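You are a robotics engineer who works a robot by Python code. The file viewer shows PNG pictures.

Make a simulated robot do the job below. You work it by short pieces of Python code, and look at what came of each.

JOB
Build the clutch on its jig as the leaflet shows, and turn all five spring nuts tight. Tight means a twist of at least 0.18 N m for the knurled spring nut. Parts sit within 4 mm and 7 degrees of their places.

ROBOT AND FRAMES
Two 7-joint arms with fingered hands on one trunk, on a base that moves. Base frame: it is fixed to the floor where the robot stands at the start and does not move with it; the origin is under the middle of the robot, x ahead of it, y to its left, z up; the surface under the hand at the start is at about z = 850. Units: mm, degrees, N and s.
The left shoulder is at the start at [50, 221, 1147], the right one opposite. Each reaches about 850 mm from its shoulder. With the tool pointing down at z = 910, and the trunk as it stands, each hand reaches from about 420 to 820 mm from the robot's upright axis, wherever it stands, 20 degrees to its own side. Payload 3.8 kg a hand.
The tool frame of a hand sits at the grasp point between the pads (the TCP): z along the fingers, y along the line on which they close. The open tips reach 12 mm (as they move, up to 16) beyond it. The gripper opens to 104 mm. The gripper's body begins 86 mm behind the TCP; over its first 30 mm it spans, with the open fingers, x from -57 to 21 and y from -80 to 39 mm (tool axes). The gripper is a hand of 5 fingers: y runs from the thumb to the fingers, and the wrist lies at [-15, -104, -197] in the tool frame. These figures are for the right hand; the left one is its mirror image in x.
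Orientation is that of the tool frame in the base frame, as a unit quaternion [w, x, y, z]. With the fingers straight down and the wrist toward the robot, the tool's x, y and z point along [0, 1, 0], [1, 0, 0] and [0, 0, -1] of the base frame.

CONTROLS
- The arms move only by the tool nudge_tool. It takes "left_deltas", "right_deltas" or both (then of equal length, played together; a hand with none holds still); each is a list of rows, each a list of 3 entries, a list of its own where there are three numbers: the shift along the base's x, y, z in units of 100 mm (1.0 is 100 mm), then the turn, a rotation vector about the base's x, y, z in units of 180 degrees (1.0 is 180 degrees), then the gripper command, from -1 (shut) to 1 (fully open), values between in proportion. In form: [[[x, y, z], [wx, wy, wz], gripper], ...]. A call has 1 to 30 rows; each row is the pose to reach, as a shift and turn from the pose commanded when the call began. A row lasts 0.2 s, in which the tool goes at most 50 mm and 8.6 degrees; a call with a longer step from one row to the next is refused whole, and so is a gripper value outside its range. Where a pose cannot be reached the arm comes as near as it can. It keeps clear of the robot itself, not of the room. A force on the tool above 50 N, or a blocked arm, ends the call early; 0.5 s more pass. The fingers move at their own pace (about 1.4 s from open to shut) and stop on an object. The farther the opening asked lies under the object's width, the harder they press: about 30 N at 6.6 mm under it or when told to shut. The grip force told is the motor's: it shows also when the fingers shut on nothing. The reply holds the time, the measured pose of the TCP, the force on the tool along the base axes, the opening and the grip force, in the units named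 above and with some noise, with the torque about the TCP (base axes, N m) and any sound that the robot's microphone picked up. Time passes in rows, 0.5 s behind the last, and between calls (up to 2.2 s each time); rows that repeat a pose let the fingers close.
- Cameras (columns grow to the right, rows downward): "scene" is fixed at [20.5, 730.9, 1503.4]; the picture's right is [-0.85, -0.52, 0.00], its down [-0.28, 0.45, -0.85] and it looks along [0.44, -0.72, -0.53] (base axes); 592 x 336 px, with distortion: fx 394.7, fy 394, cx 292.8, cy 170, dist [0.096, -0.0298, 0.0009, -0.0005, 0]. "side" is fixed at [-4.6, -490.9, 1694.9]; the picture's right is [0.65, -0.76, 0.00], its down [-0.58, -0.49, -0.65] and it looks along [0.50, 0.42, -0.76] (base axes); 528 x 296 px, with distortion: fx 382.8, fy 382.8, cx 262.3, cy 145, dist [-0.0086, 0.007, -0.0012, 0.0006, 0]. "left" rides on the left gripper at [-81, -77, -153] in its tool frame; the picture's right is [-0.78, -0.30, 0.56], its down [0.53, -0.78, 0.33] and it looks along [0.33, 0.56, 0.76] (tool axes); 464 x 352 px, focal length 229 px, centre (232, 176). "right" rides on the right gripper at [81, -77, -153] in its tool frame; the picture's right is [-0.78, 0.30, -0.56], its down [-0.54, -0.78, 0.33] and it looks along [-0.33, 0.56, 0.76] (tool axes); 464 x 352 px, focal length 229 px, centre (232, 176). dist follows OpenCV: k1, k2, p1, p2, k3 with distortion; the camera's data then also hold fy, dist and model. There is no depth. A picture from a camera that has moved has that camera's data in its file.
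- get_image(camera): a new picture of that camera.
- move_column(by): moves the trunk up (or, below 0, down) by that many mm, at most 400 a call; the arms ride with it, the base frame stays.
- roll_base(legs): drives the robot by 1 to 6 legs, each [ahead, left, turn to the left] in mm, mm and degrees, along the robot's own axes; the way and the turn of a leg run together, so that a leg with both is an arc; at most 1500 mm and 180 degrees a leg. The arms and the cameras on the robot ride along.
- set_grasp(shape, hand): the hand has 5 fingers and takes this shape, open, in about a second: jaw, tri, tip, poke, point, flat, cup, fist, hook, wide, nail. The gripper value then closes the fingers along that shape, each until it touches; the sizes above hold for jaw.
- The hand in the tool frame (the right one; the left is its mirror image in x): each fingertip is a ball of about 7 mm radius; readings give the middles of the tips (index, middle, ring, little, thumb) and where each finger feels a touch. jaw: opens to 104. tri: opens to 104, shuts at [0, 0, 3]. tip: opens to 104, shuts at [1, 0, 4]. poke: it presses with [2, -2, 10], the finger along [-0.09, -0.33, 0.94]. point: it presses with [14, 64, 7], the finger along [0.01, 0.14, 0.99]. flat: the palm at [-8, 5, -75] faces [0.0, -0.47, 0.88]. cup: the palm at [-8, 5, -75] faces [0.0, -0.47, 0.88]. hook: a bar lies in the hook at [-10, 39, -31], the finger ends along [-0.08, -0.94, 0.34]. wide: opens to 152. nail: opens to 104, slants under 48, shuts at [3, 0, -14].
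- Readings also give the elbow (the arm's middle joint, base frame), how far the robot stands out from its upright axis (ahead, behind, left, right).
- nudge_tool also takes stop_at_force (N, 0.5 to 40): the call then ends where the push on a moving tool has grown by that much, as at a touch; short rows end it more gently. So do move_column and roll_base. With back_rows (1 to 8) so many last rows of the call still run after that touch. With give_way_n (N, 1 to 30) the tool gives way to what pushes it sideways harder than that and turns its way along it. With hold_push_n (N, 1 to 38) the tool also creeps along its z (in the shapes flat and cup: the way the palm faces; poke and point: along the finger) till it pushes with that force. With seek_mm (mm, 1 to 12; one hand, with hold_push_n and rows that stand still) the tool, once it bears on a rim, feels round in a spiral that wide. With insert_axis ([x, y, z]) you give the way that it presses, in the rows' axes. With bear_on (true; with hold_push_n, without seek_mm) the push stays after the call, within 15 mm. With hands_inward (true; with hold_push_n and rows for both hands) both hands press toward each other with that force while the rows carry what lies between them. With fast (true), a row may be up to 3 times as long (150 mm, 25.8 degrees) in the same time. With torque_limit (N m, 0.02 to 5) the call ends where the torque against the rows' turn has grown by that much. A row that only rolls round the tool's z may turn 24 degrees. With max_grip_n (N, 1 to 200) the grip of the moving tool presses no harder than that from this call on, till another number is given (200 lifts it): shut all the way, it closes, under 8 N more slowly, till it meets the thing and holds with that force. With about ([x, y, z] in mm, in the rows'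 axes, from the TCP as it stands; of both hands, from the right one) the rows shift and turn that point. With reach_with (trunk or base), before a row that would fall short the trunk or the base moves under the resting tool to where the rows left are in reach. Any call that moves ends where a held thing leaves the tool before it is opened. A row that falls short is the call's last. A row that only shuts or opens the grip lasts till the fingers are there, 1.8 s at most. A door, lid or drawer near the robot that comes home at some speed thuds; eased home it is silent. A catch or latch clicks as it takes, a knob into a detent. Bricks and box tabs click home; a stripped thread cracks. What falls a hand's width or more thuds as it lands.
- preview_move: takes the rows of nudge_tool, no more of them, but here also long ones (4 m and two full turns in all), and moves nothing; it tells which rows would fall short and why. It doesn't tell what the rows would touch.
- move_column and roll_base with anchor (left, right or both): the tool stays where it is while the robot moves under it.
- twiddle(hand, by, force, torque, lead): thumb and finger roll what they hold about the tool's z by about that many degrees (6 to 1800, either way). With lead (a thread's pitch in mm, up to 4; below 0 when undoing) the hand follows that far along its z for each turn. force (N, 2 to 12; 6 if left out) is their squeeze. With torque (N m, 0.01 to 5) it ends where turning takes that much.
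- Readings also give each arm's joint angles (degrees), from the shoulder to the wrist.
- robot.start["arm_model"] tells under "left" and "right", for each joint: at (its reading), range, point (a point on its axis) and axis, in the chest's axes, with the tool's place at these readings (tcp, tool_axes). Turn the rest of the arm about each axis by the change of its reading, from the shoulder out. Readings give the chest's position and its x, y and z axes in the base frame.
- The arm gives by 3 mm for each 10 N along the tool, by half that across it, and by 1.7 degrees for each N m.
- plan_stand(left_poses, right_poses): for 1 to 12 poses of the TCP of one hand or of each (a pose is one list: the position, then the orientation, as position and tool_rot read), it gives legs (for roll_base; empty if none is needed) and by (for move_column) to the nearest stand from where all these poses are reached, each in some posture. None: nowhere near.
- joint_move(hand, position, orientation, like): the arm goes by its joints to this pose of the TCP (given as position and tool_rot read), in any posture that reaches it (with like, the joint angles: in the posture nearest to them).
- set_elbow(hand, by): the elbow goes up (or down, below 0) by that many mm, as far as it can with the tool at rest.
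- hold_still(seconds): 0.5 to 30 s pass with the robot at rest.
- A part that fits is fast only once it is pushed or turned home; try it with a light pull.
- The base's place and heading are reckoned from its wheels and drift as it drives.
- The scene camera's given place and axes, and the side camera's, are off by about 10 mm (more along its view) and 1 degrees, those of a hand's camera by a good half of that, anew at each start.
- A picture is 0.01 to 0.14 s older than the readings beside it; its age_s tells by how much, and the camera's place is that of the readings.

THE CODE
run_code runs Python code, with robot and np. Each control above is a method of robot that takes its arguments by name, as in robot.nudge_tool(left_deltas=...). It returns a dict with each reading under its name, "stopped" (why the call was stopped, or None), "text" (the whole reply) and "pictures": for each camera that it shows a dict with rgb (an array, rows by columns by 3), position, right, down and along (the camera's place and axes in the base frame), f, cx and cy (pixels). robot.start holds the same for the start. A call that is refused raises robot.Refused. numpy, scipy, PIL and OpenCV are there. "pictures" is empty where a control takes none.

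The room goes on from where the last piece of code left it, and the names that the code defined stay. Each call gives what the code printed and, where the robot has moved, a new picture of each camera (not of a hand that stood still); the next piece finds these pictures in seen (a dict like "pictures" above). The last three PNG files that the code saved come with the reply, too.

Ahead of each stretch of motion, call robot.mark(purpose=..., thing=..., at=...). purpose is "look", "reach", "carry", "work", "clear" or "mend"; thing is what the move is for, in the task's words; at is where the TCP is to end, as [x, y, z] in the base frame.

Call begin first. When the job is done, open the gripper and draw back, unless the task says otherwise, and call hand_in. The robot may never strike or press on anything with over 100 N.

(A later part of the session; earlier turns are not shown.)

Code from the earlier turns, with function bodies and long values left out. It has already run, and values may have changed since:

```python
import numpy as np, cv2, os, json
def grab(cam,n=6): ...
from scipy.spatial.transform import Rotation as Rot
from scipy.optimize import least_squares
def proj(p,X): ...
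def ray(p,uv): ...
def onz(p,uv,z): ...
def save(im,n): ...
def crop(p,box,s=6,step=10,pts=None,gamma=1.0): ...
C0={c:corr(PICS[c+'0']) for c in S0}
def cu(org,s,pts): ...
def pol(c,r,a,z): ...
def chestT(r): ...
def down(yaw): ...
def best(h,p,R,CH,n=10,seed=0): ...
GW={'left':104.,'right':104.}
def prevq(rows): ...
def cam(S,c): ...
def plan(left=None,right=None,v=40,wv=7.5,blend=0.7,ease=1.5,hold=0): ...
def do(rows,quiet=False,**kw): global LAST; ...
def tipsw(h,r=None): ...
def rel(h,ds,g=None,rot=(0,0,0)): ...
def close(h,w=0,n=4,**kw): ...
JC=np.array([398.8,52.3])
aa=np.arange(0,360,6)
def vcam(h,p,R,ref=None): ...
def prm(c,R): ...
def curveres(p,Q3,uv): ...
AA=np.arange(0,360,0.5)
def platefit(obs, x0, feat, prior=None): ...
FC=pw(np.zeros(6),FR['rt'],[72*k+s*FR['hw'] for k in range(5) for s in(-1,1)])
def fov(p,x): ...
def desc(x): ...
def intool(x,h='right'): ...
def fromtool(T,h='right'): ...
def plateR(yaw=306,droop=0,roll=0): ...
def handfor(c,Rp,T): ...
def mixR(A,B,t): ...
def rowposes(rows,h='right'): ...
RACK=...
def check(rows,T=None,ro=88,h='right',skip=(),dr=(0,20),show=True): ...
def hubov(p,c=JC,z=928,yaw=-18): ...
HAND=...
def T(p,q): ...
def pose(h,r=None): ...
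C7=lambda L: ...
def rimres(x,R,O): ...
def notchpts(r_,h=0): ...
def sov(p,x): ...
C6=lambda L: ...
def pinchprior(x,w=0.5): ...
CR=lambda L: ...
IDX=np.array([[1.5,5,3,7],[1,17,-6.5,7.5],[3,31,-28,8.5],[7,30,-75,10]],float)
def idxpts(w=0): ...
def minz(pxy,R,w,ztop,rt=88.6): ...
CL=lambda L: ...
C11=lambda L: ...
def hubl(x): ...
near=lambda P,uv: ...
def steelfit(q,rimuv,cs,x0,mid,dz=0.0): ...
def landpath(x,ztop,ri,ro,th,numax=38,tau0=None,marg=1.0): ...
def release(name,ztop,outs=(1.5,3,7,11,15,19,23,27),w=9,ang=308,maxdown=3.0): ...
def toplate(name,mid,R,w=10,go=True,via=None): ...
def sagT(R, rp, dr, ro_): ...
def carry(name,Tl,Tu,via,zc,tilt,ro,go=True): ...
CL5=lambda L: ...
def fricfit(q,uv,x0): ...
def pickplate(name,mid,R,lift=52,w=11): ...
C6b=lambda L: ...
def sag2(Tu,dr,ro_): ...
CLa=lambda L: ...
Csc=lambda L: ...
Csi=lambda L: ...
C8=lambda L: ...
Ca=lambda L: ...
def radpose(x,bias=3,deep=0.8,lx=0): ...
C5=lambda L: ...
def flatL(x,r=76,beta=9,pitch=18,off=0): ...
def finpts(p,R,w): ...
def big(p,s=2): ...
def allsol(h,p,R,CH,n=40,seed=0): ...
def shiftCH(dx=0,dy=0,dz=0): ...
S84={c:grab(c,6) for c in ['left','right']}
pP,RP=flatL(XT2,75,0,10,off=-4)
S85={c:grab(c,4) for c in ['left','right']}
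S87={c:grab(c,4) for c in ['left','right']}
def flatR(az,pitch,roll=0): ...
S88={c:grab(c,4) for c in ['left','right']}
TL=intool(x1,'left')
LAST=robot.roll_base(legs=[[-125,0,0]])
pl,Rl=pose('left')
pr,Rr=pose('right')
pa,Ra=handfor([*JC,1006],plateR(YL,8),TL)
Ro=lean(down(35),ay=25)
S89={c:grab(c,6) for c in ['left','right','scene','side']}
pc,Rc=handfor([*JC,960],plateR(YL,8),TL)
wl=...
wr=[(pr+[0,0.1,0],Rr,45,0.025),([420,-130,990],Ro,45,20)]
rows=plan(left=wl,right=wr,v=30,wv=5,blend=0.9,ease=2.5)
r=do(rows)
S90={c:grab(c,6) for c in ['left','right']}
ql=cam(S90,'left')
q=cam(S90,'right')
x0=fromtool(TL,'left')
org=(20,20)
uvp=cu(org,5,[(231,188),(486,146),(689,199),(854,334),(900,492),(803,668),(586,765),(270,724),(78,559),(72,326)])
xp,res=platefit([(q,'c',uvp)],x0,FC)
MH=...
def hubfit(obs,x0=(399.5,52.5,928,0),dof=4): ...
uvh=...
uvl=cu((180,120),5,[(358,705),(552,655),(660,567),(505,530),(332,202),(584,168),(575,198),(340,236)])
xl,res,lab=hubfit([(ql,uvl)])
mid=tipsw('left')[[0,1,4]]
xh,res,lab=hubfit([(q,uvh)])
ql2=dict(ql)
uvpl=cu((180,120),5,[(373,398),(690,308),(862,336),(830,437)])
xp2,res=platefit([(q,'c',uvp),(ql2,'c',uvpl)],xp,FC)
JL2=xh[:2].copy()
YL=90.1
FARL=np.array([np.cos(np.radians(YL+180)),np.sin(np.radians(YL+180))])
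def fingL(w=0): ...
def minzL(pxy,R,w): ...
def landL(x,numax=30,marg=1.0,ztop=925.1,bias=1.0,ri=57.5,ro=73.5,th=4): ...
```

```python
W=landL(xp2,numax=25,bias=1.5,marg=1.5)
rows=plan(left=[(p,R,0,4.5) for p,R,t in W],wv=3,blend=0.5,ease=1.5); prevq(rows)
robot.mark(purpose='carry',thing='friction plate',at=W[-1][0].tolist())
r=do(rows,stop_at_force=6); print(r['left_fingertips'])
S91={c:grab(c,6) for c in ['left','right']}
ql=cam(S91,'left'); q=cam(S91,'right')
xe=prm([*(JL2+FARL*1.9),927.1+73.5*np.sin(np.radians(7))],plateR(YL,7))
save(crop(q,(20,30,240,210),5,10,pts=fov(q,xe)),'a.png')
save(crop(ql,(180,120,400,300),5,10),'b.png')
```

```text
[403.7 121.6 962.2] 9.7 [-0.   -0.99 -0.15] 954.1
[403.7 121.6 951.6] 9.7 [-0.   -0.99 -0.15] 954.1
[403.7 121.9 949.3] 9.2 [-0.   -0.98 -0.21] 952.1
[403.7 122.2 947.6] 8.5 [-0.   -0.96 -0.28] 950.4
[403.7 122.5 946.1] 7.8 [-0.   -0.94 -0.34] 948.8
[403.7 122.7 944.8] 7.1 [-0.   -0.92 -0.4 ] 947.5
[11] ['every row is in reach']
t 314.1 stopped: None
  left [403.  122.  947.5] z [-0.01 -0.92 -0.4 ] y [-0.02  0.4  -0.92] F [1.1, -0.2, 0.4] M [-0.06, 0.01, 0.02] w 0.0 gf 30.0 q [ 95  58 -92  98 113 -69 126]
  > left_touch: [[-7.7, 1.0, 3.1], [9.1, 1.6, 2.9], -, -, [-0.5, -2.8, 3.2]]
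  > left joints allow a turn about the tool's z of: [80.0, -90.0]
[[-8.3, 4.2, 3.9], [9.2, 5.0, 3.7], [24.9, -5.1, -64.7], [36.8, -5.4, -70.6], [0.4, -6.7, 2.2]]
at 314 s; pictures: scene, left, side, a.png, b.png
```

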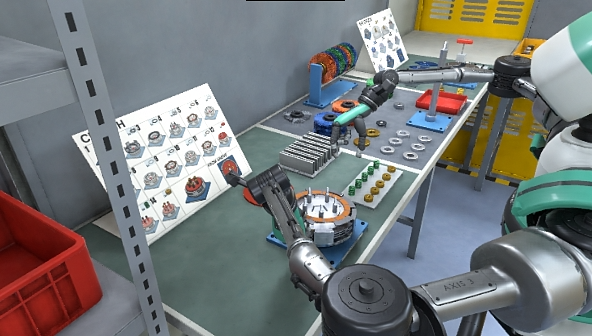

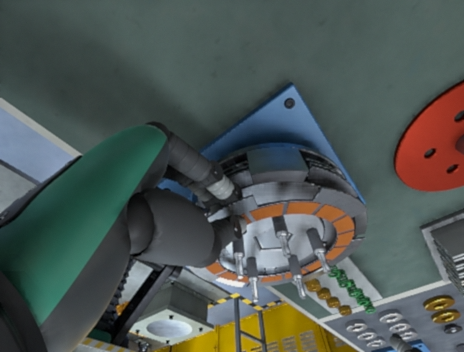

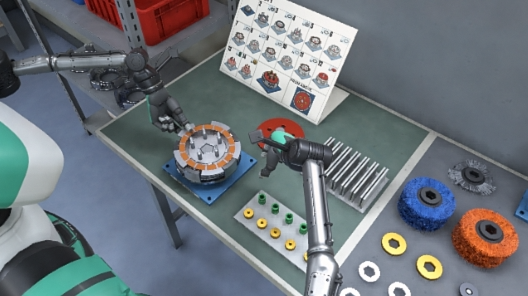

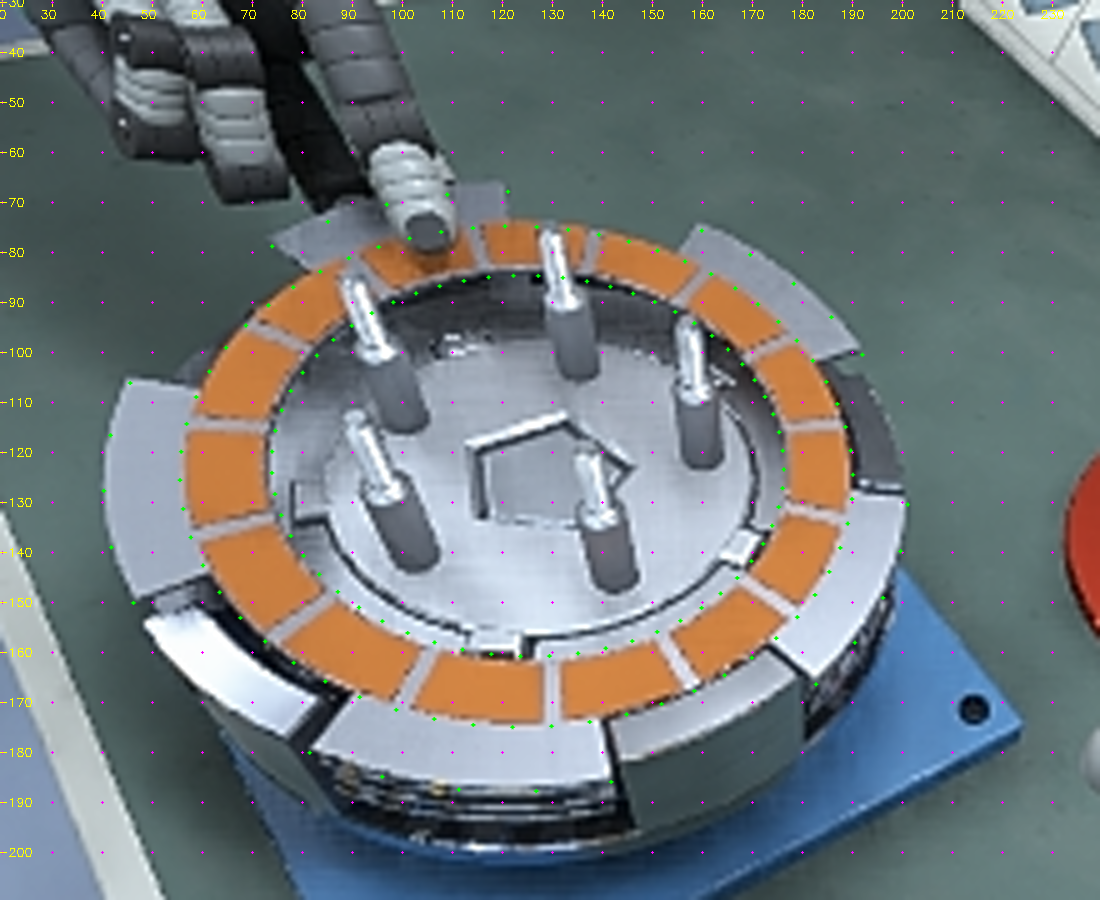

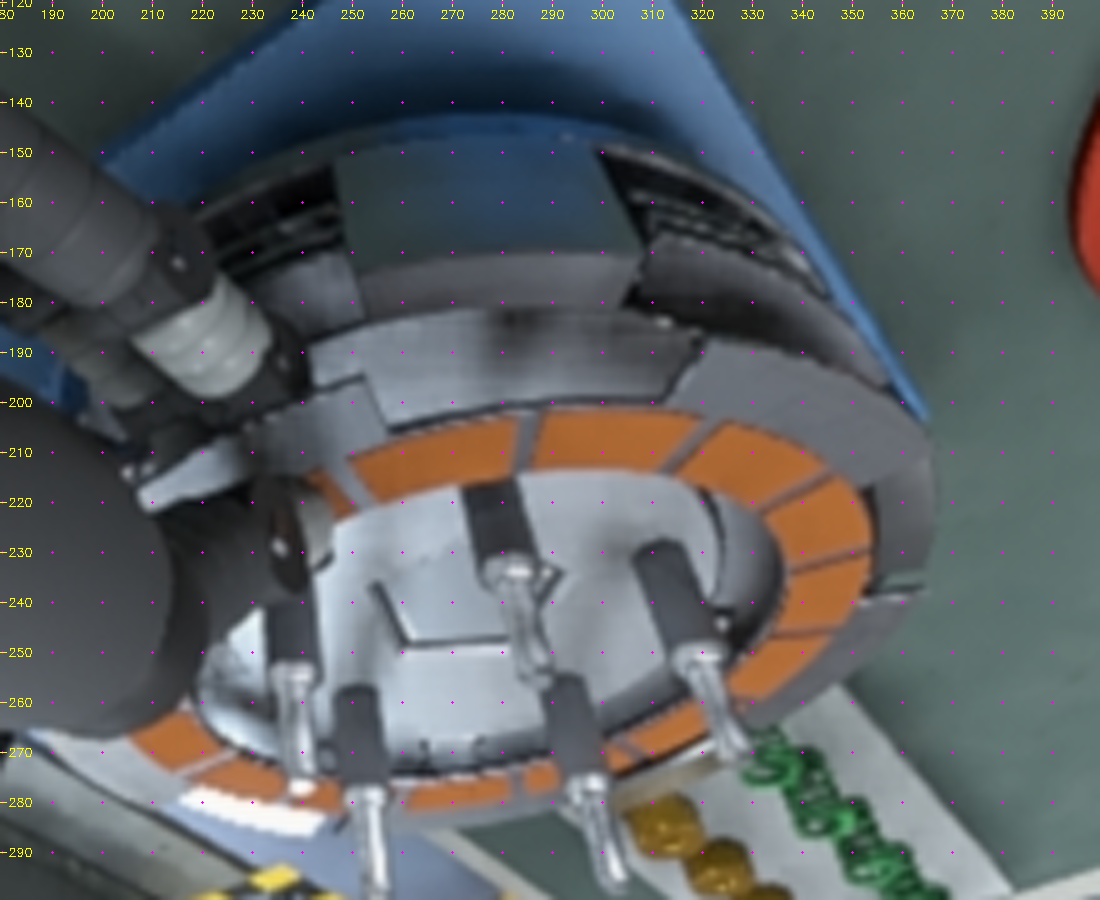

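```python
p0,R0=pose('left'); o=np.array([0,1.,0]); ds=[]; z=p0[2]
for i,s_ in enumerate((0.5,2,5,8.5,12,15.5,19,23,27,31)):
    P=p0+s_*o; zl=max(minzL(P,R0,6)+1.0,934)
    z=max(zl,z-(0.0 if i<2 else 2.6)); ds.append(s_*o+[0,0,z-p0[2]])
print(np.round(ds,1).tolist())
robot.mark(purpose='clear',thing='friction plate',at=(p0+ds[-1]).tolist())
r=do(rel('left',ds,g=6)); print(r['left_fingertips'])
S92={c:grab(c,6) for c in ['left','right']}
ql=cam(S92,'left'); q=cam(S92,'right')
xe=prm([*(JL2),927.1],plateR(YL,0))
save(crop(q,(20,30,240,210),5,10,pts=fov(q,xe)),'a.png')
save(crop(ql,(180,120,400,300),5,10),'b.png')
```

```text
[[0.0, 0.5, 0.2], [0.0, 2.0, 0.2], [0.0, 5.0, -0.7], [0.0, 8.5, -2.5], [0.0, 12.0, -4.3], [0.0, 15.5, -6.2], [0.0, 19.0, -8.2], [0.0, 23.0, -10.8], [0.0, 27.0, -13.4], [0.0, 31.0, -13.5]]
t 317.2 stopped: None
  left [403.9 152.7 932.9] z [-0.   -0.92 -0.4 ] y [-0.03  0.4  -0.92] F [0.3, 0.1, -0.4] M [0.0, -0.01, -0.02] w 4.4 gf 0.1 q [ 93  61 -92  97 113 -69 121]
  > left joints allow a turn about the tool's z of: [70.0, -90.0]
[[-8.7, 10.1, 3.6], [9.5, 10.4, 4.9], [25.6, -7.4, -59.2], [36.0, -8.1, -65.4], [-0.2, -11.7, 2.7]]
at 317 s; pictures: scene, left, side, a.png, b.png
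```

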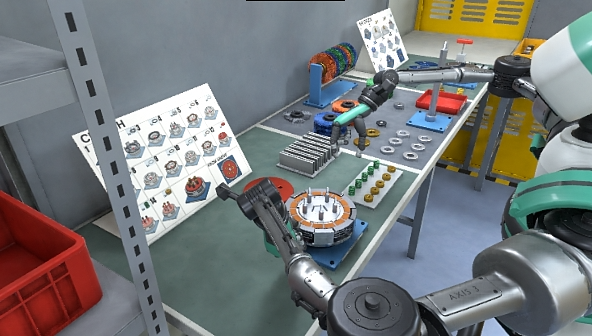

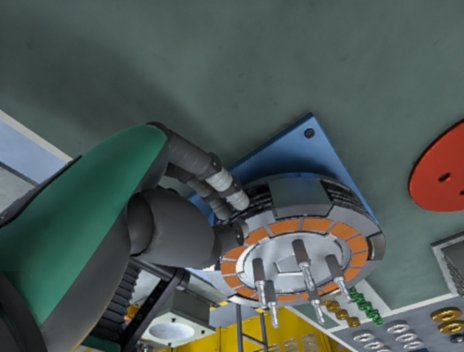

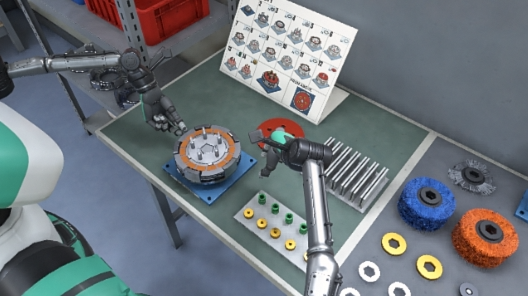

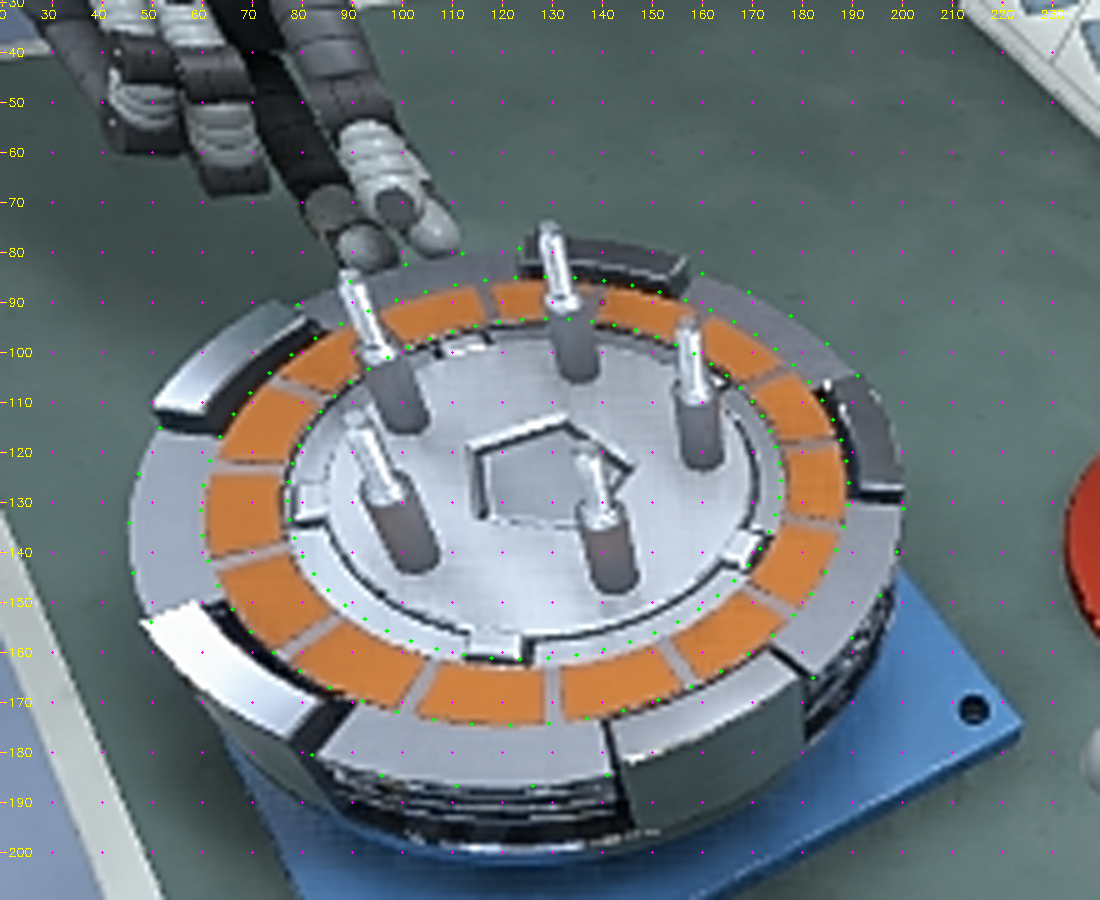

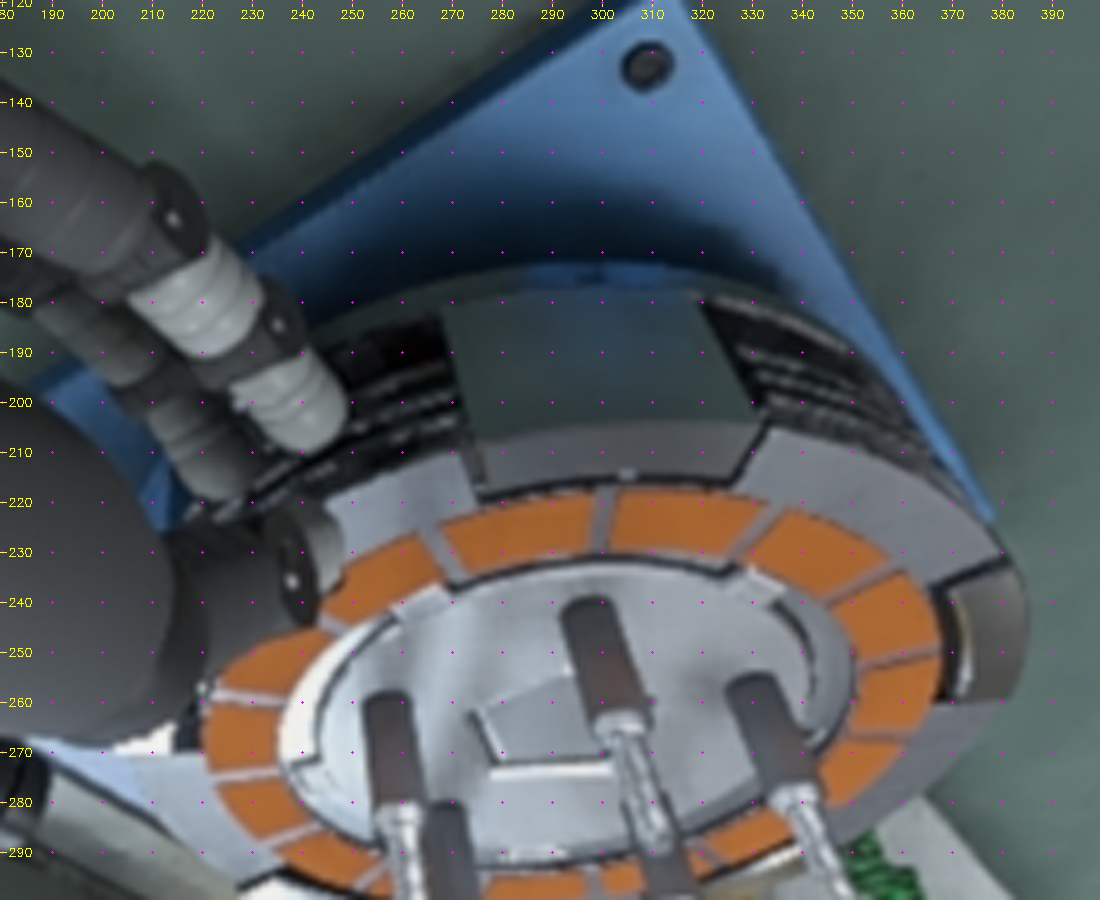

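```python
def toolplane(c,uv,p,R,x=0):
    d=ray(c,np.array(uv,float)); d=np.asarray(d).reshape(-1,3)[-1] if not isinstance(d,tuple) else np.asarray(d[1]).ravel()
    o=np.array(c['position']); t=(x-(o-p)@R[:,0])/(d@R[:,0]); X=o+t*d; return (X-p)@R,np.linalg.norm(X-o)
pp=np.array([695.9,-148.5,895.2])
for S,pts in ((S85,dict(ip=((493,303),0),mcp=((443,150),0),mdip=((315,492),9),mpip=((228,442),9),rpip=((245,390),27))),(S87,dict(ip=((447,328),0),mcp=((418,155),0),mdip=((352,478),9),mpip=((228,432),9)))):
    c=cam(S,'right')
    for k,(XY,x) in pts.items():
        P,d=toolplane(c,cu((130,50),6,[XY])[0],pp,RP,x); print(k,np.round(P,1),round(d/229,2))
save(crop(cam(S85,'right'),(130,40,240,150),9,10),'a.png')
save(crop(cam(S88,'left'),(0,0,210,125),5,10),'b.png')
```

```text
ip [  0.  -27.4 -14.8] 1.43
mcp [ -0.  -36.9 -47.2] 1.39
mdip [ 9.  31.4 -3.4] 1.47
mpip [  9.   39.7 -24.2] 1.46
rpip [ 27.   21.5 -36.2] 1.35
ip [ -0.  -15.4 -15.7] 1.44
mcp [ -0.  -31.9 -49.1] 1.39
mdip [ 9.  22.  -1.4] 1.46
mpip [  9.   38.1 -26. ] 1.45
at 317 s; pictures: a.png, b.png
```

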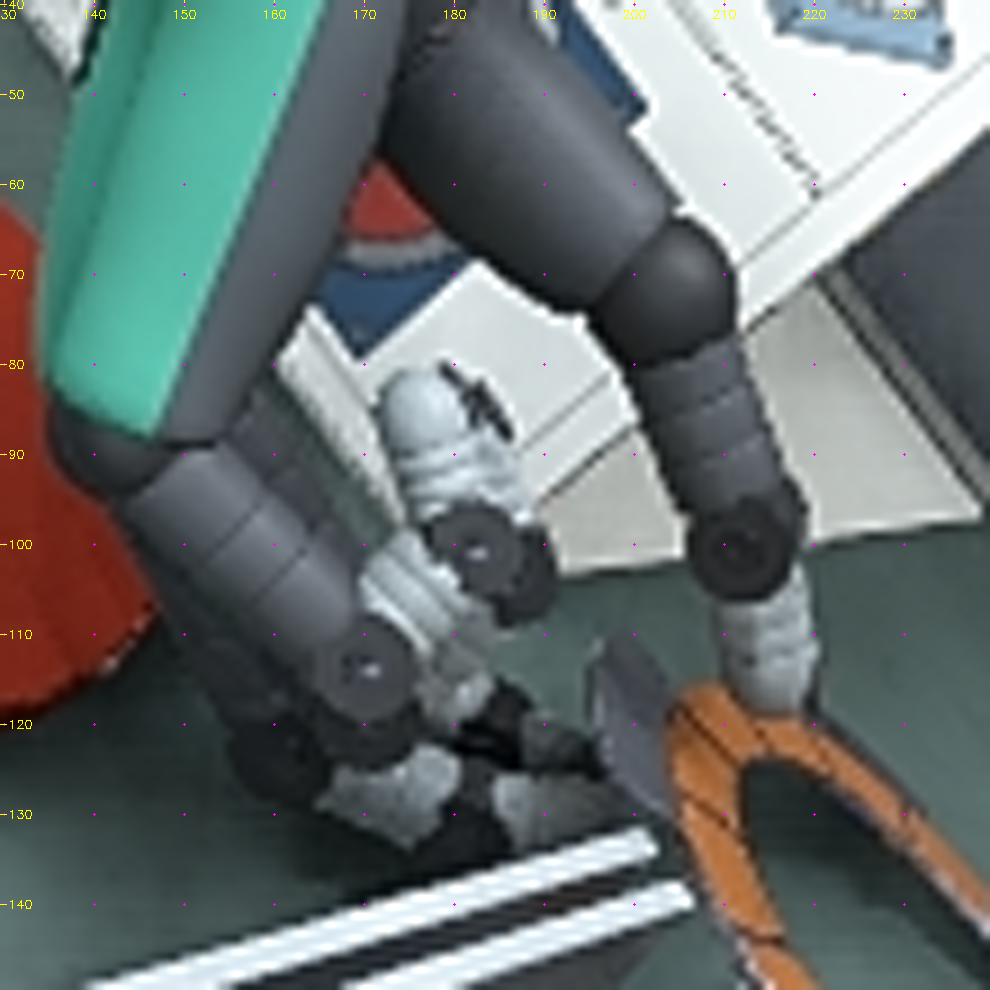

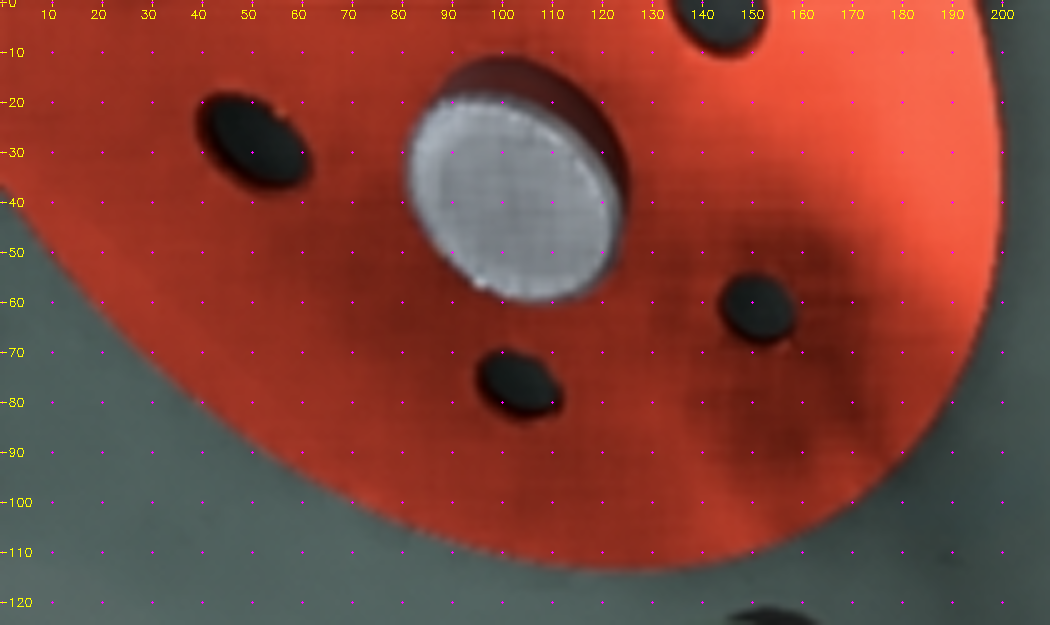

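```python
def redcont(p,up=4,thr=0.17):
    im=cv2.resize(p['rgb'],None,fx=up,fy=up,interpolation=cv2.INTER_CUBIC).astype(np.float32)
    s=(im[...,0]-np.maximum(im[...,1],im[...,2]))/(im[...,0]+25)
    o=(im[...,1]-im[...,2])/(im[...,0]+25)
    m=((s>thr)&(o<0.2)).astype(np.uint8)
    cs,hi=cv2.findContours(m,cv2.RETR_CCOMP,cv2.CHAIN_APPROX_NONE)
    return [((c[:,0,:]+0.5)/up-0.5,h[3]) for c,h in zip(cs,hi[0]) if len(c)>8*up]
for nm,S,h in (('84',S84,'left'),('85',S85,'left'),('88',S88,'left'),('88',S88,'right'),('89',S89,'left'),('89',S89,'right'),('90',S90,'right'),('90',S90,'left')):
    c=cam(S,h); out=[]
    for uv,par in redcont(c,thr=0.25):
        if (ray(c,uv)[:,2]>-0.2).any(): continue
        X=onz(c,uv,855)[:,:2]; m=X.mean(0)
        if np.linalg.norm(m-[614,-29])>60: continue
        if par<0:
            f=lambda x:np.hypot(*(X-x[:2]).T)-x[2]; s=least_squares(f,[614,-29,75],loss='cauchy',f_scale=0.7); out.append(('rim',np.round(s.x,1).tolist())); C0=s.x[:2]
        else:
            f=lambda x:np.hypot(*(X-x[:2]).T)-x[2]; s=least_squares(f,[*m,6],loss='cauchy'); d=s.x[:2]-C0
            out.append((round(np.hypot(*d),1),round(np.degrees(np.arctan2(d[1],d[0]))%72,1),round(s.x[2],1)))
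    print(nm,h,out)
```

```text
84 left [('rim', [613.8, -33.5, 74.6]), (np.float64(37.7), np.float64(23.5), np.float64(4.2)), (np.float64(37.7), np.float64(20.1), np.float64(4.6)), (np.float64(38.9), np.float64(23.1), np.float64(5.3)), (np.float64(38.8), np.float64(21.0), np.float64(5.2))]
85 left [('rim', [613.4, -33.1, 74.8]), (np.float64(37.0), np.float64(23.1), np.float64(4.4)), (np.float64(38.5), np.float64(23.4), np.float64(4.5))]
88 left [('rim', [613.8, -33.4, 75.2]), (np.float64(38.0), np.float64(21.5), np.float64(5.1)), (np.float64(38.1), np.float64(22.5), np.float64(5.3)), (np.float64(38.4), np.float64(21.3), np.float64(5.2)), (np.float64(7.8), np.float64(5.0), np.float64(15.8))]
88 right [('rim', [613.4, -22.0, 5.1]), ('rim', [614.4, -30.9, 74.8]), (np.float64(38.0), np.float64(21.7), np.float64(4.1)), (np.float64(38.0), np.float64(21.8), np.float64(3.0)), (np.float64(37.7), np.float64(22.0), np.float64(2.9)), (np.float64(37.2), np.float64(20.5), np.float64(2.1)), (np.float64(24.1), np.float64(55.3), np.float64(19.8)), (np.float64(37.4), np.float64(22.3), np.float64(2.7))]
89 left [('rim', [617.1, -32.1, 74.7]), (np.float64(37.7), np.float64(21.0), np.float64(5.0)), (np.float64(37.5), np.float64(22.3), np.float64(5.1))]
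89 right [('rim', [615.8, -31.9, 74.6])]
90 right [('rim', [-11460.5, 21142.2, 24405.3]), ('rim', [614.0, -30.6, 74.8]), (np.float64(38.3), np.float64(20.8), np.float64(3.8)), (np.float64(38.6), np.float64(22.9), np.float64(3.5))]
90 left [('rim', [616.2, -32.9, 76.6]), (np.float64(38.0), np.float64(3.6), np.float64(17.9)), (np.float64(37.9), np.float64(24.1), np.float64(1.9))]
at 317 s; pictures: none, as the robot has not moved
```

```python
CH=chestT(LAST); RC=np.array([614.8,-31.2])
for yaw in (57.8,-14.2): print(yaw,round(best('right',[*RC,871],down(yaw),CH,10)[0]))
for yaw in (18,90,-54): print(yaw,round(best('right',[400,50,949],down(yaw),CH,10)[0]))
pl,Rl=pose('left'); refL=(cam(S92,'left'),)+pose('left')
pw_=np.array([410,212,962.])
c=vcam('left',pw_,Rl,refL); print(np.round(c['position']),np.round(proj(c,pol(JL2,37.6,54+72*np.arange(5),970))).tolist(),np.round(proj(c,np.array([[400,50,1010],[400,-140,870],[350,-140,860],[350,-324,860]]))).tolist())
print(len(HAND)); print(np.round(HAND))
```

```text
57.8 -17
-14.2 15
18 20
90 28
-54 3
[ 488.  316. 1085.] [[323.0, 284.0], [285.0, 298.0], [293.0, 314.0], [331.0, 312.0], [352.0, 294.0]] [[330.0, 344.0], [344.0, 280.0], [318.0, 284.0], [352.0, 314.0]]
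15
[[  81.  -77. -153.   26.]
 [  50.  -85. -160.   15.]
 [ -15. -104. -197.   55.]
 [ -15.  -60. -140.   40.]
 [ -10.   10.  -90.   30.]
 [ -38.   10.  -90.   22.]
 [   0.   31.  -28.    8.]
 [   5.   30.  -75.   12.]
 [ -11.   17.  -25.    8.]
 [ -27.   15.  -31.    8.]
 [ -42.   12.  -45.    8.]
 [   8.  -33.  -42.   12.]
 [   5.  -45.  -90.   22.]
 [   0.   10.    4.    7.]
 [   0.  -10.    3.    7.]]
at 317 s; pictures: none, as the robot has not moved
```

```python
pre=np.array([*RC,903.])
robot.mark(purpose='reach',thing='red pressure plate',at=[*RC.tolist(),870.5])
LAST=robot.set_grasp(shape='tri',hand='right'); GW['right']=104
pl,Rl=pose('left'); pr,Rr=pose('right'); Rk=down(-14.2); RL=flatR(270,9); pL=np.array([410,214,968.])
wl=[(pl+[1,24,4],Rl,12,14),(pL,RL,30,14),(pL+[0,0,.1],RL,30,0.025)]
wr=[([520,-85,990],mixR(Rr,Rk,0.55),70),(pre+[-12,-5,45],mixR(Rr,Rk,0.95),50),(pre,Rk,46,20)]
rows=plan(left=wl,right=wr,v=36,wv=7,blend=0.9,ease=2); prevq(rows); check(rows,h='right',skip=tuple(RACK)); check(rows,h='left')
r=do(rows,max_grip_n=200); print(r['right_fingertips'])
S93={c:grab(c,6) for c in ['left','right']}
q=cam(S93,'right'); tp=tipsw('right')[[0,1,4]]
redov=lambda p,c,z=855,yaw=21.8: proj(p,np.vstack([pol(c,75,aa,z),pol(c,12.5,aa[::2],z+20.5),pol(c,37.8,yaw+72*np.arange(5),z)]))
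save(crop(q,(120,130,360,330),5,10,pts=np.vstack([redov(q,RC),proj(q,tp)])),'a.png')
```

```text
[12, 12] ['every row is in reach']
{}
{('hand', 'basket'): (5, 0, 14)}
t 321.0 stopped: None
  left [410.3 214.5 967.2] z [ 0.   -0.99 -0.16] y [ 0.    0.16 -0.99] F [0.5, 1.1, 0.3] M [0.03, 0.01, 0.04] w 27.3 gf 0.0 q [ 90  68 -88  89 130 -72 102]
  right [614.3 -31.9 901.4] z [-0.    0.01 -1.  ] y [ 0.97 -0.25 -0.01] F [-0.4, -1.4, 0.1] M [0.01, -0.02, -0.03] w 45.1 gf 0.1 q [  99    0 -108   38   72  -59   63]
  > left joints allow a turn about the tool's z of: [70.0, -70.0]
  > right joints allow a turn about the tool's z of: [10.0, -50.0]
[[7.7, 29.6, 4.1], [-9.1, 29.8, 4.0], [-25.1, -6.5, -55.7], [-36.3, -8.7, -61.7], [-0.3, -31.2, 2.7]]
at 321 s; pictures: scene, right, left, side, a.png
```

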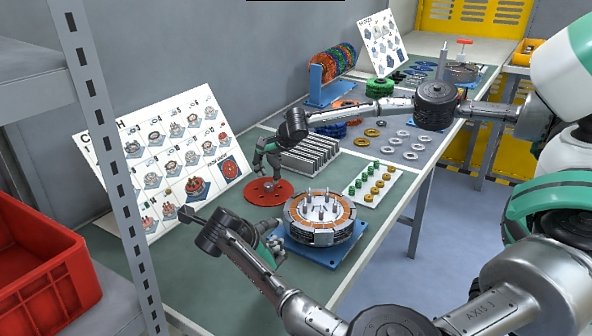

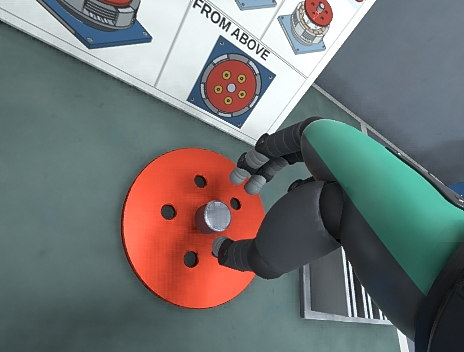

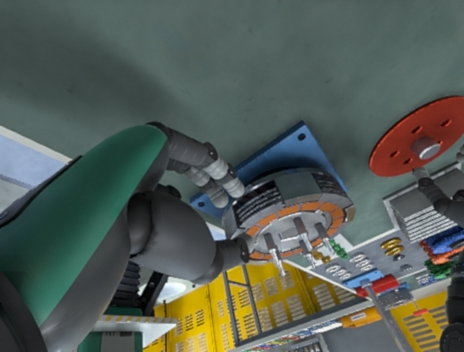

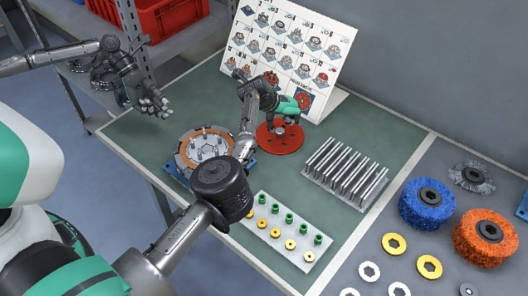

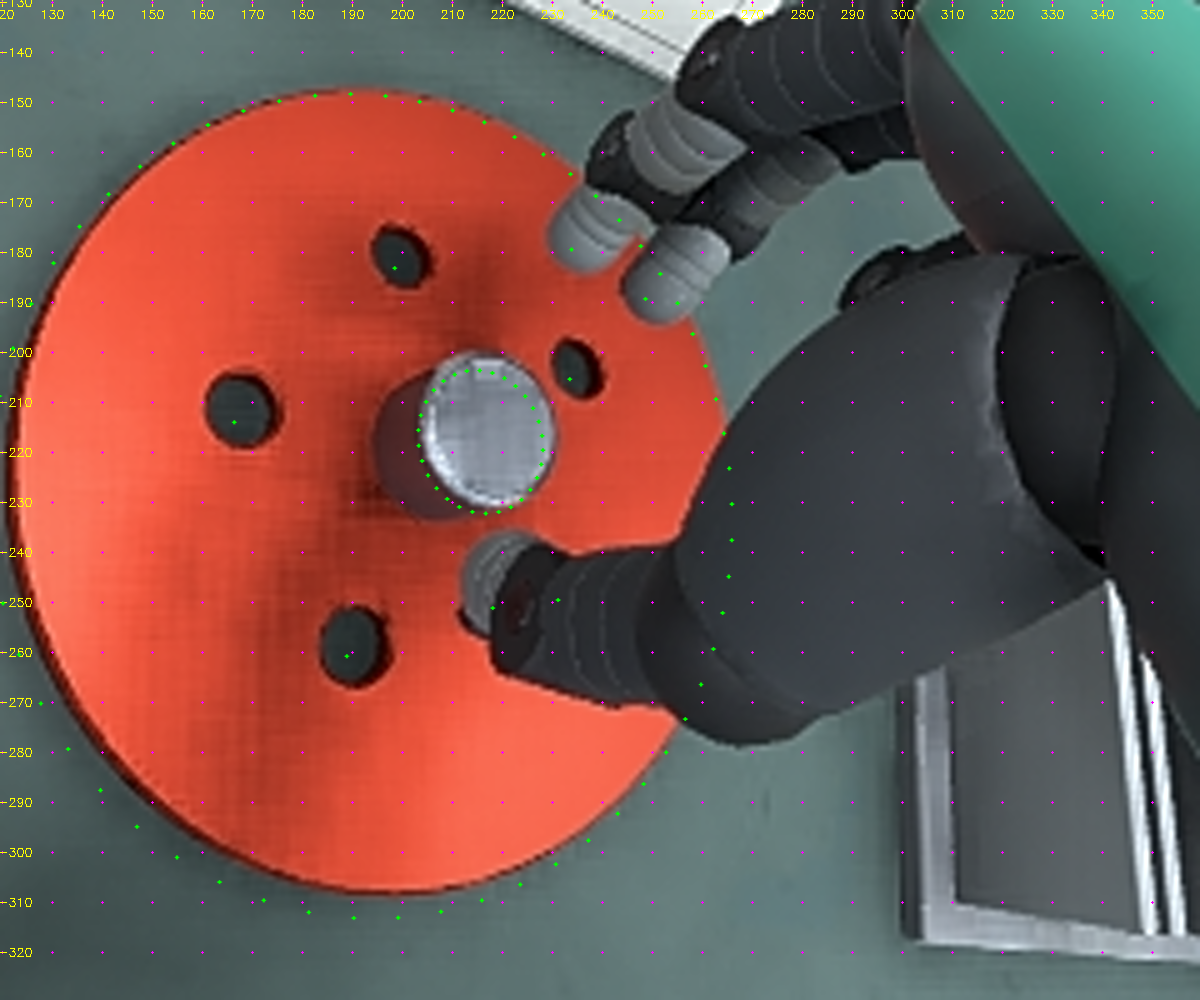

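```python
def redfit(q,x0,dof=4,thr=0.25,show=True,rimsel=None):
    # x: centre xyz (top face), yaw of the holes, tilts
    def W(x,M): return Rot.from_euler('zxy',[x[3]]+(list(x[4:]) if len(x)>4 else [0,0]),degrees=True).apply(M)+x[:3]
    x0=np.array(list(x0[:4])+list(x0[4:dof])+[0]*(dof-max(4,len(x0[:dof]))),float)
    HM=pol([0,0],37.7,72*np.arange(5),-1.0); RM=pol([0,0],75,AA,0)
    cs=redcont(q,thr=thr); P=proj(q,W(x0,HM)); hs=[]; rim=None
    for uv,par in cs:
        m=uv.mean(0); d=np.linalg.norm(P-m,axis=1); sz=np.ptp(uv,axis=0).max()
        if par>=0 and d.min()<8 and sz<24 and len(uv)>20:
            e=cv2.fitEllipse(uv.astype(np.float32)); hs.append((int(d.argmin()),np.array(e[0])))
        if par<0 and (rim is None or len(uv)>len(rim)) and np.linalg.norm(m-P.mean(0))<60: rim=uv
    rim=rim[::8]; rim=rim[np.abs(curveres(q,W(x0,RM),rim))<6]
    if rimsel is not None: rim=rim[rimsel(rim)]
    def f(x):
        P=proj(q,W(x,HM)); return np.concatenate([0.4*curveres(q,W(x,RM),rim)]+[2*(P[i]-c) for i,c in hs])
    s=least_squares(f,x0,loss='cauchy',f_scale=0.5)
    if show: print(np.round(s.x,1),len(rim),'rim rms',round(np.median(np.abs(s.fun[:len(rim)]))/0.4,2),'holes',np.round(s.fun[len(rim):]/2,1))
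    return s.x
xr=redfit(q,[*RC,855,21.8]); xr6=redfit(q,xr,6)
uvk=cu((120,130),5,[(421,420),(432,378),(470,351),(520,362),(548,400),(554,445),(535,490),(497,509),(455,497),(428,460)])
for z in (873,875,877): 
    X=onz(q,uvk,z)[:,:2]; s=least_squares(lambda x:np.hypot(*(X-x[:2]).T)-x[2],[*RC,12]); print(z,np.round(s.x,1))
hs=cu((120,130),5,[(205,410),(240,371),(281,412),(243,450),(319,645),(352,604),(392,648),(357,688)]); X=onz(q,hs,xr[2]); print(np.linalg.norm(X[0]-X[2]),np.linalg.norm(X[1]-X[3]),np.linalg.norm(X[4]-X[6]),np.linalg.norm(X[5]-X[7]))
```

```text
[617.6 -33.1 853.3  21.7] 198 rim rms 0.18 holes [ 0.3 -1.1  0.6  0.1 -0.6  0.2  0.1  0.6]
[617.7 -33.  853.3  21.7  -0.3   0.2] 196 rim rms 0.16 holes [ 0.3 -1.2  0.5  0.  -0.6  0.2  0.1  0.6]
873 [618.2 -33.7  14.1]
875 [617.5 -32.7  13.9]
877 [616.9 -31.6  13.8]
13.582819661581372 13.979392612236511 13.688505777423254 13.834919397105299
at 321 s; pictures: none, as the robot has not moved
```

```python
RC=np.array([617.2,-32.7]); Rk=down(-14.3); pg=np.array([*(RC-0.8*Rk[:2,1]),871.0])
robot.mark(purpose='reach',thing='red pressure plate',at=pg.tolist())
rows=plan(right=[(pg+[0,0,14],Rk,44,12),(pg,Rk,40,8)],blend=0.5,ease=1.5); r=do(rows,stop_at_force=5)
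r=close('right',0,4,max_grip_n=7.5); print(r['right_fingertips'])
r=close('right',0,2,max_grip_n=30); print(r['right_fingertips'])
S94={c:grab(c,6) for c in ['right']}; L94=LAST
q=cam(S94,'right'); tp=tipsw('right')[[0,1,4]]
save(crop(q,(120,130,360,350),5,10,pts=np.vstack([redov(q,RC,854),proj(q,tp)])),'a.png')
```

```text
t 322.7 stopped: None
  right [617.9 -32.  870.8] z [-0. -0. -1.] y [ 0.97 -0.24  0.  ] F [-0.6, -0.3, -0.3] M [0.01, -0.01, -0.01] w 39.6 gf 0.1 q [  95   -2 -108   34   71  -57   63]
  > right joints allow a turn about the tool's z of: [10.0, -50.0]
t 324.6 stopped: None
  right [617.8 -32.4 871. ] z [ 0. -0. -1.] y [ 0.97 -0.24  0.  ] F [-0.4, -1.0, -0.4] M [-0.02, -0.03, -0.02] w 17.9 gf 5.0 q [  96   -2 -108   34   70  -57   63]
  > left_mean force: [-0.18, -0.2, -0.18]
  > right_mean force: [0.19, -0.11, -0.03]
  > right_touch: [[7.0, 11.9, 4.8], [-5.5, 8.6, 4.2], -, -, [1.1, -15.4, 3.0]]
  > right joints allow a turn about the tool's z of: [10.0, -50.0]
[[9.0, 14.8, 4.5], [-8.8, 12.2, 3.6], [-25.4, -7.3, -60.0], [-35.6, -7.9, -66.2], [0.1, -22.0, 2.2]]
t 325.5 stopped: None
  right [617.9 -32.5 871.3] z [-0. -0. -1.] y [ 0.97 -0.25  0.  ] F [-0.6, -1.4, -0.6] M [-0.03, -0.02, -0.04] w 14.9 gf 26.7 q [  96   -2 -108   34   70  -57   63]
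  > left_mean force: [0.05, 0.18, -0.12]
  > right_mean force: [-0.47, -1.14, 0.12]
  > right_touch: [[7.8, 10.0, 4.5], [-6.3, 8.2, 4.5], -, -, [0.9, -16.0, 2.6]]
  > right joints allow a turn about the tool's z of: [10.0, -50.0]
[[9.8, 13.6, 3.5], [-10.0, 10.9, 4.0], [-24.7, -5.6, -65.5], [-36.5, -4.9, -70.3], [-0.3, -21.2, 2.7]]
at 325 s; pictures: scene, right, side, a.png
```

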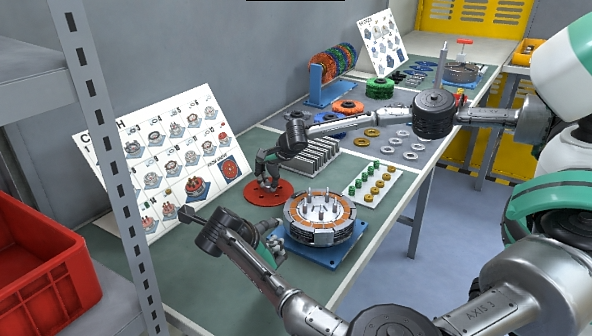

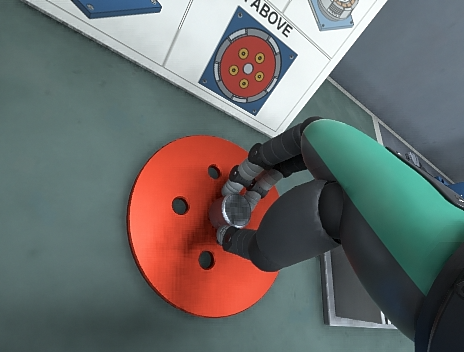

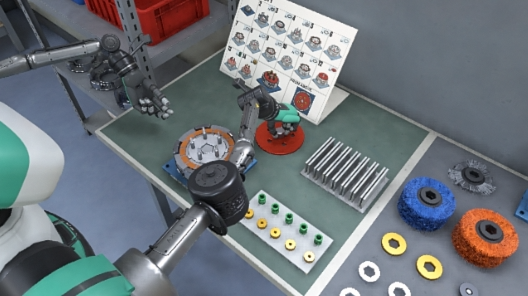

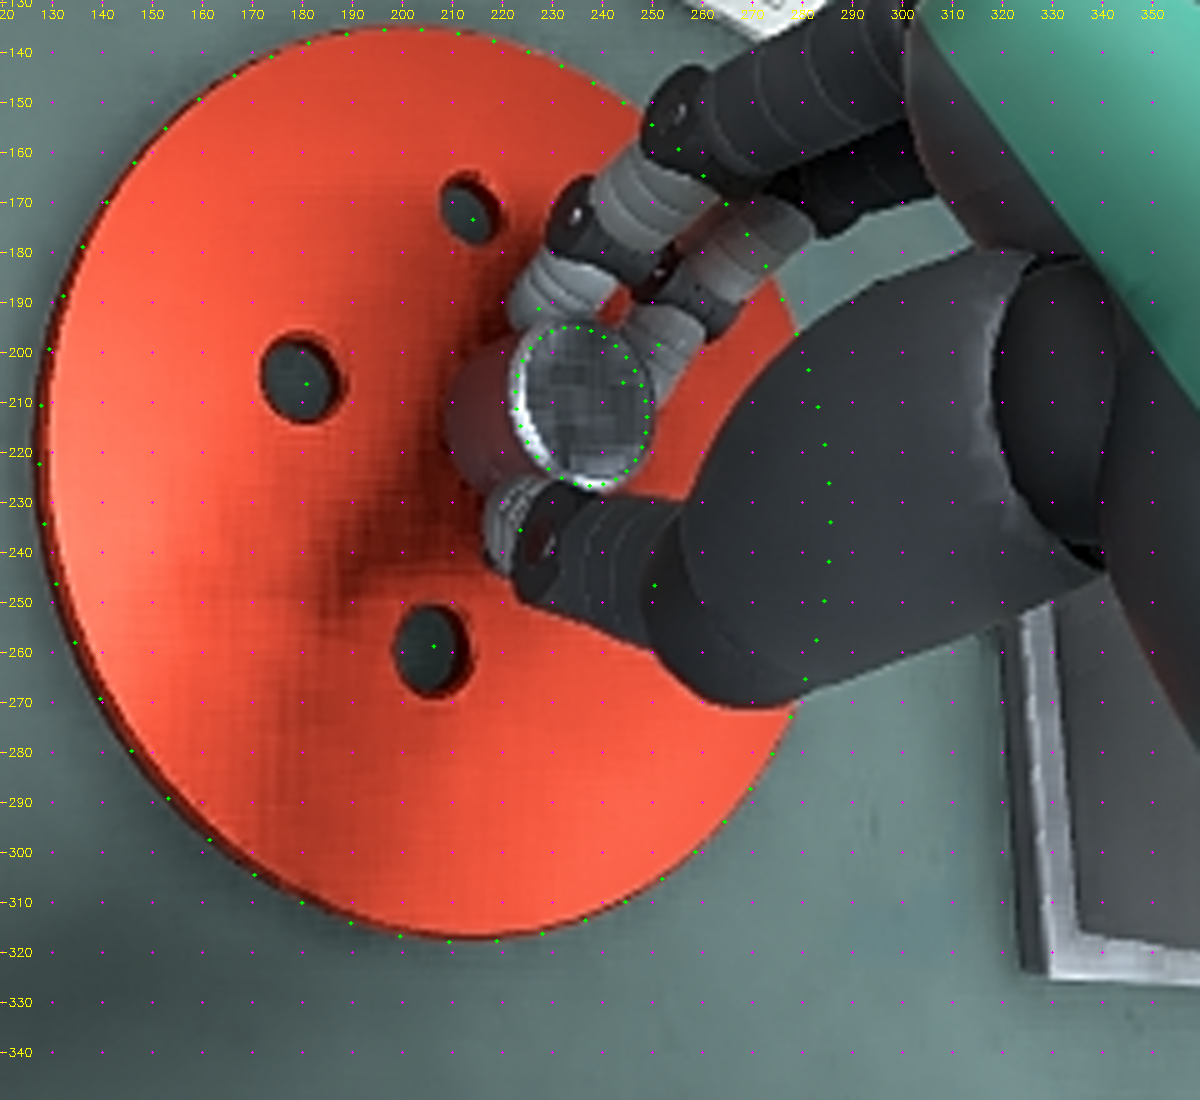

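```python
xr=redfit(q,[*RC,854,21.8]); pr,Rr=pose('right')
TR=(Rr.T@(np.array([*xr[:3]])-pr), Rr.T@Rot.from_euler('z',xr[3],degrees=True).as_matrix()); print(np.round(TR[0],1))
ph,Rh=handfor([*JL2,988],Rot.from_euler('z',54.1,degrees=True).as_matrix(),TR); print(np.round(ph,1),np.round(Rh,2))
wr=[(pr+[0,0,14],Rr,0,8),(pr+[-8,3,85],mixR(Rr,Rh,0.12),0,24),([545,-3,1012],mixR(Rr,Rh,0.45),0,30),(ph+[35,-12,12],mixR(Rr,Rh,0.95),0,30),(ph+[0,0,6],Rh,0,18),(ph,Rh,0,8)]
rows=plan(right=wr,v=30,wv=5,blend=0.9,ease=2); prevq(rows); check(rows,TR,ro=75,skip=tuple(RACK),dr=(0,))
robot.mark(purpose='carry',thing='red pressure plate',at=ph.tolist())
r=do(rows); print(r['right_fingertips'])
S95={c:grab(c,6) for c in ['left','right']}; L95=LAST
q=cam(S95,'right'); ql=cam(S95,'left'); pr,Rr=pose('right'); c0=pr+Rr@TR[0]; print(c0)
save(crop(q,(90,110,330,350),5,10,pts=np.vstack([redov(q,c0[:2],c0[2],54.1),hubov(q,JL2,928.5)])),'a.png')
save(crop(ql,(210,150,400,330),6,10,pts=np.vstack([redov(ql,c0[:2],c0[2],54.1),hubov(ql,JL2,928.5)[:5]])),'b.png')
```

```text
[617.3 -32.  854.7  21.7] 193 rim rms 0.2 holes [ 0.2 -1.2  0.8  0.   0.5  0.7]
[ 0.4 -0.7 16.6]
[ 400.9   49.6 1004.6] [[-0.31  0.95  0.  ]
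 [ 0.95  0.31 -0.  ]
 [-0.    0.   -1.  ]]
[17] ['every row is in reach']
{('hand', 'bench'): (2, 0, 13), ('plate', 'bench'): (-4, 0, 0), ('plate', 'leaflet'): (29, 1, 0), ('plate', 'studs'): (26, 9, 0), ('hand', 'studs'): (23, 16, 13)}
t 327.5 stopped: stopped in row 8 (right hand): the held thing left the tool; the commanded pose is now the measured one
  right [596.8 -22.6 964.4] z [ 0.01 -0.   -1.  ] y [ 0.99 -0.14  0.01] F [-0.2, 0.0, -0.4] M [0.0, 0.05, 0.01] w 0.0 gf 11.6 q [103   7 -98  53  66 -66  61]
  > right joints allow a turn about the tool's z of: [30.0, -70.0]
  > stopped in row 8 (right hand): the held thing left the tool; the commanded pose is now the measured one
[[9.6, 5.1, 4.1], [-8.5, 4.5, 4.1], [-25.3, -7.1, -55.8], [-35.9, -9.0, -61.4], [0.0, -7.1, 2.6]]
[596.3  -22.18 947.79]
at 328 s; pictures: scene, right, side, a.png, b.png
```

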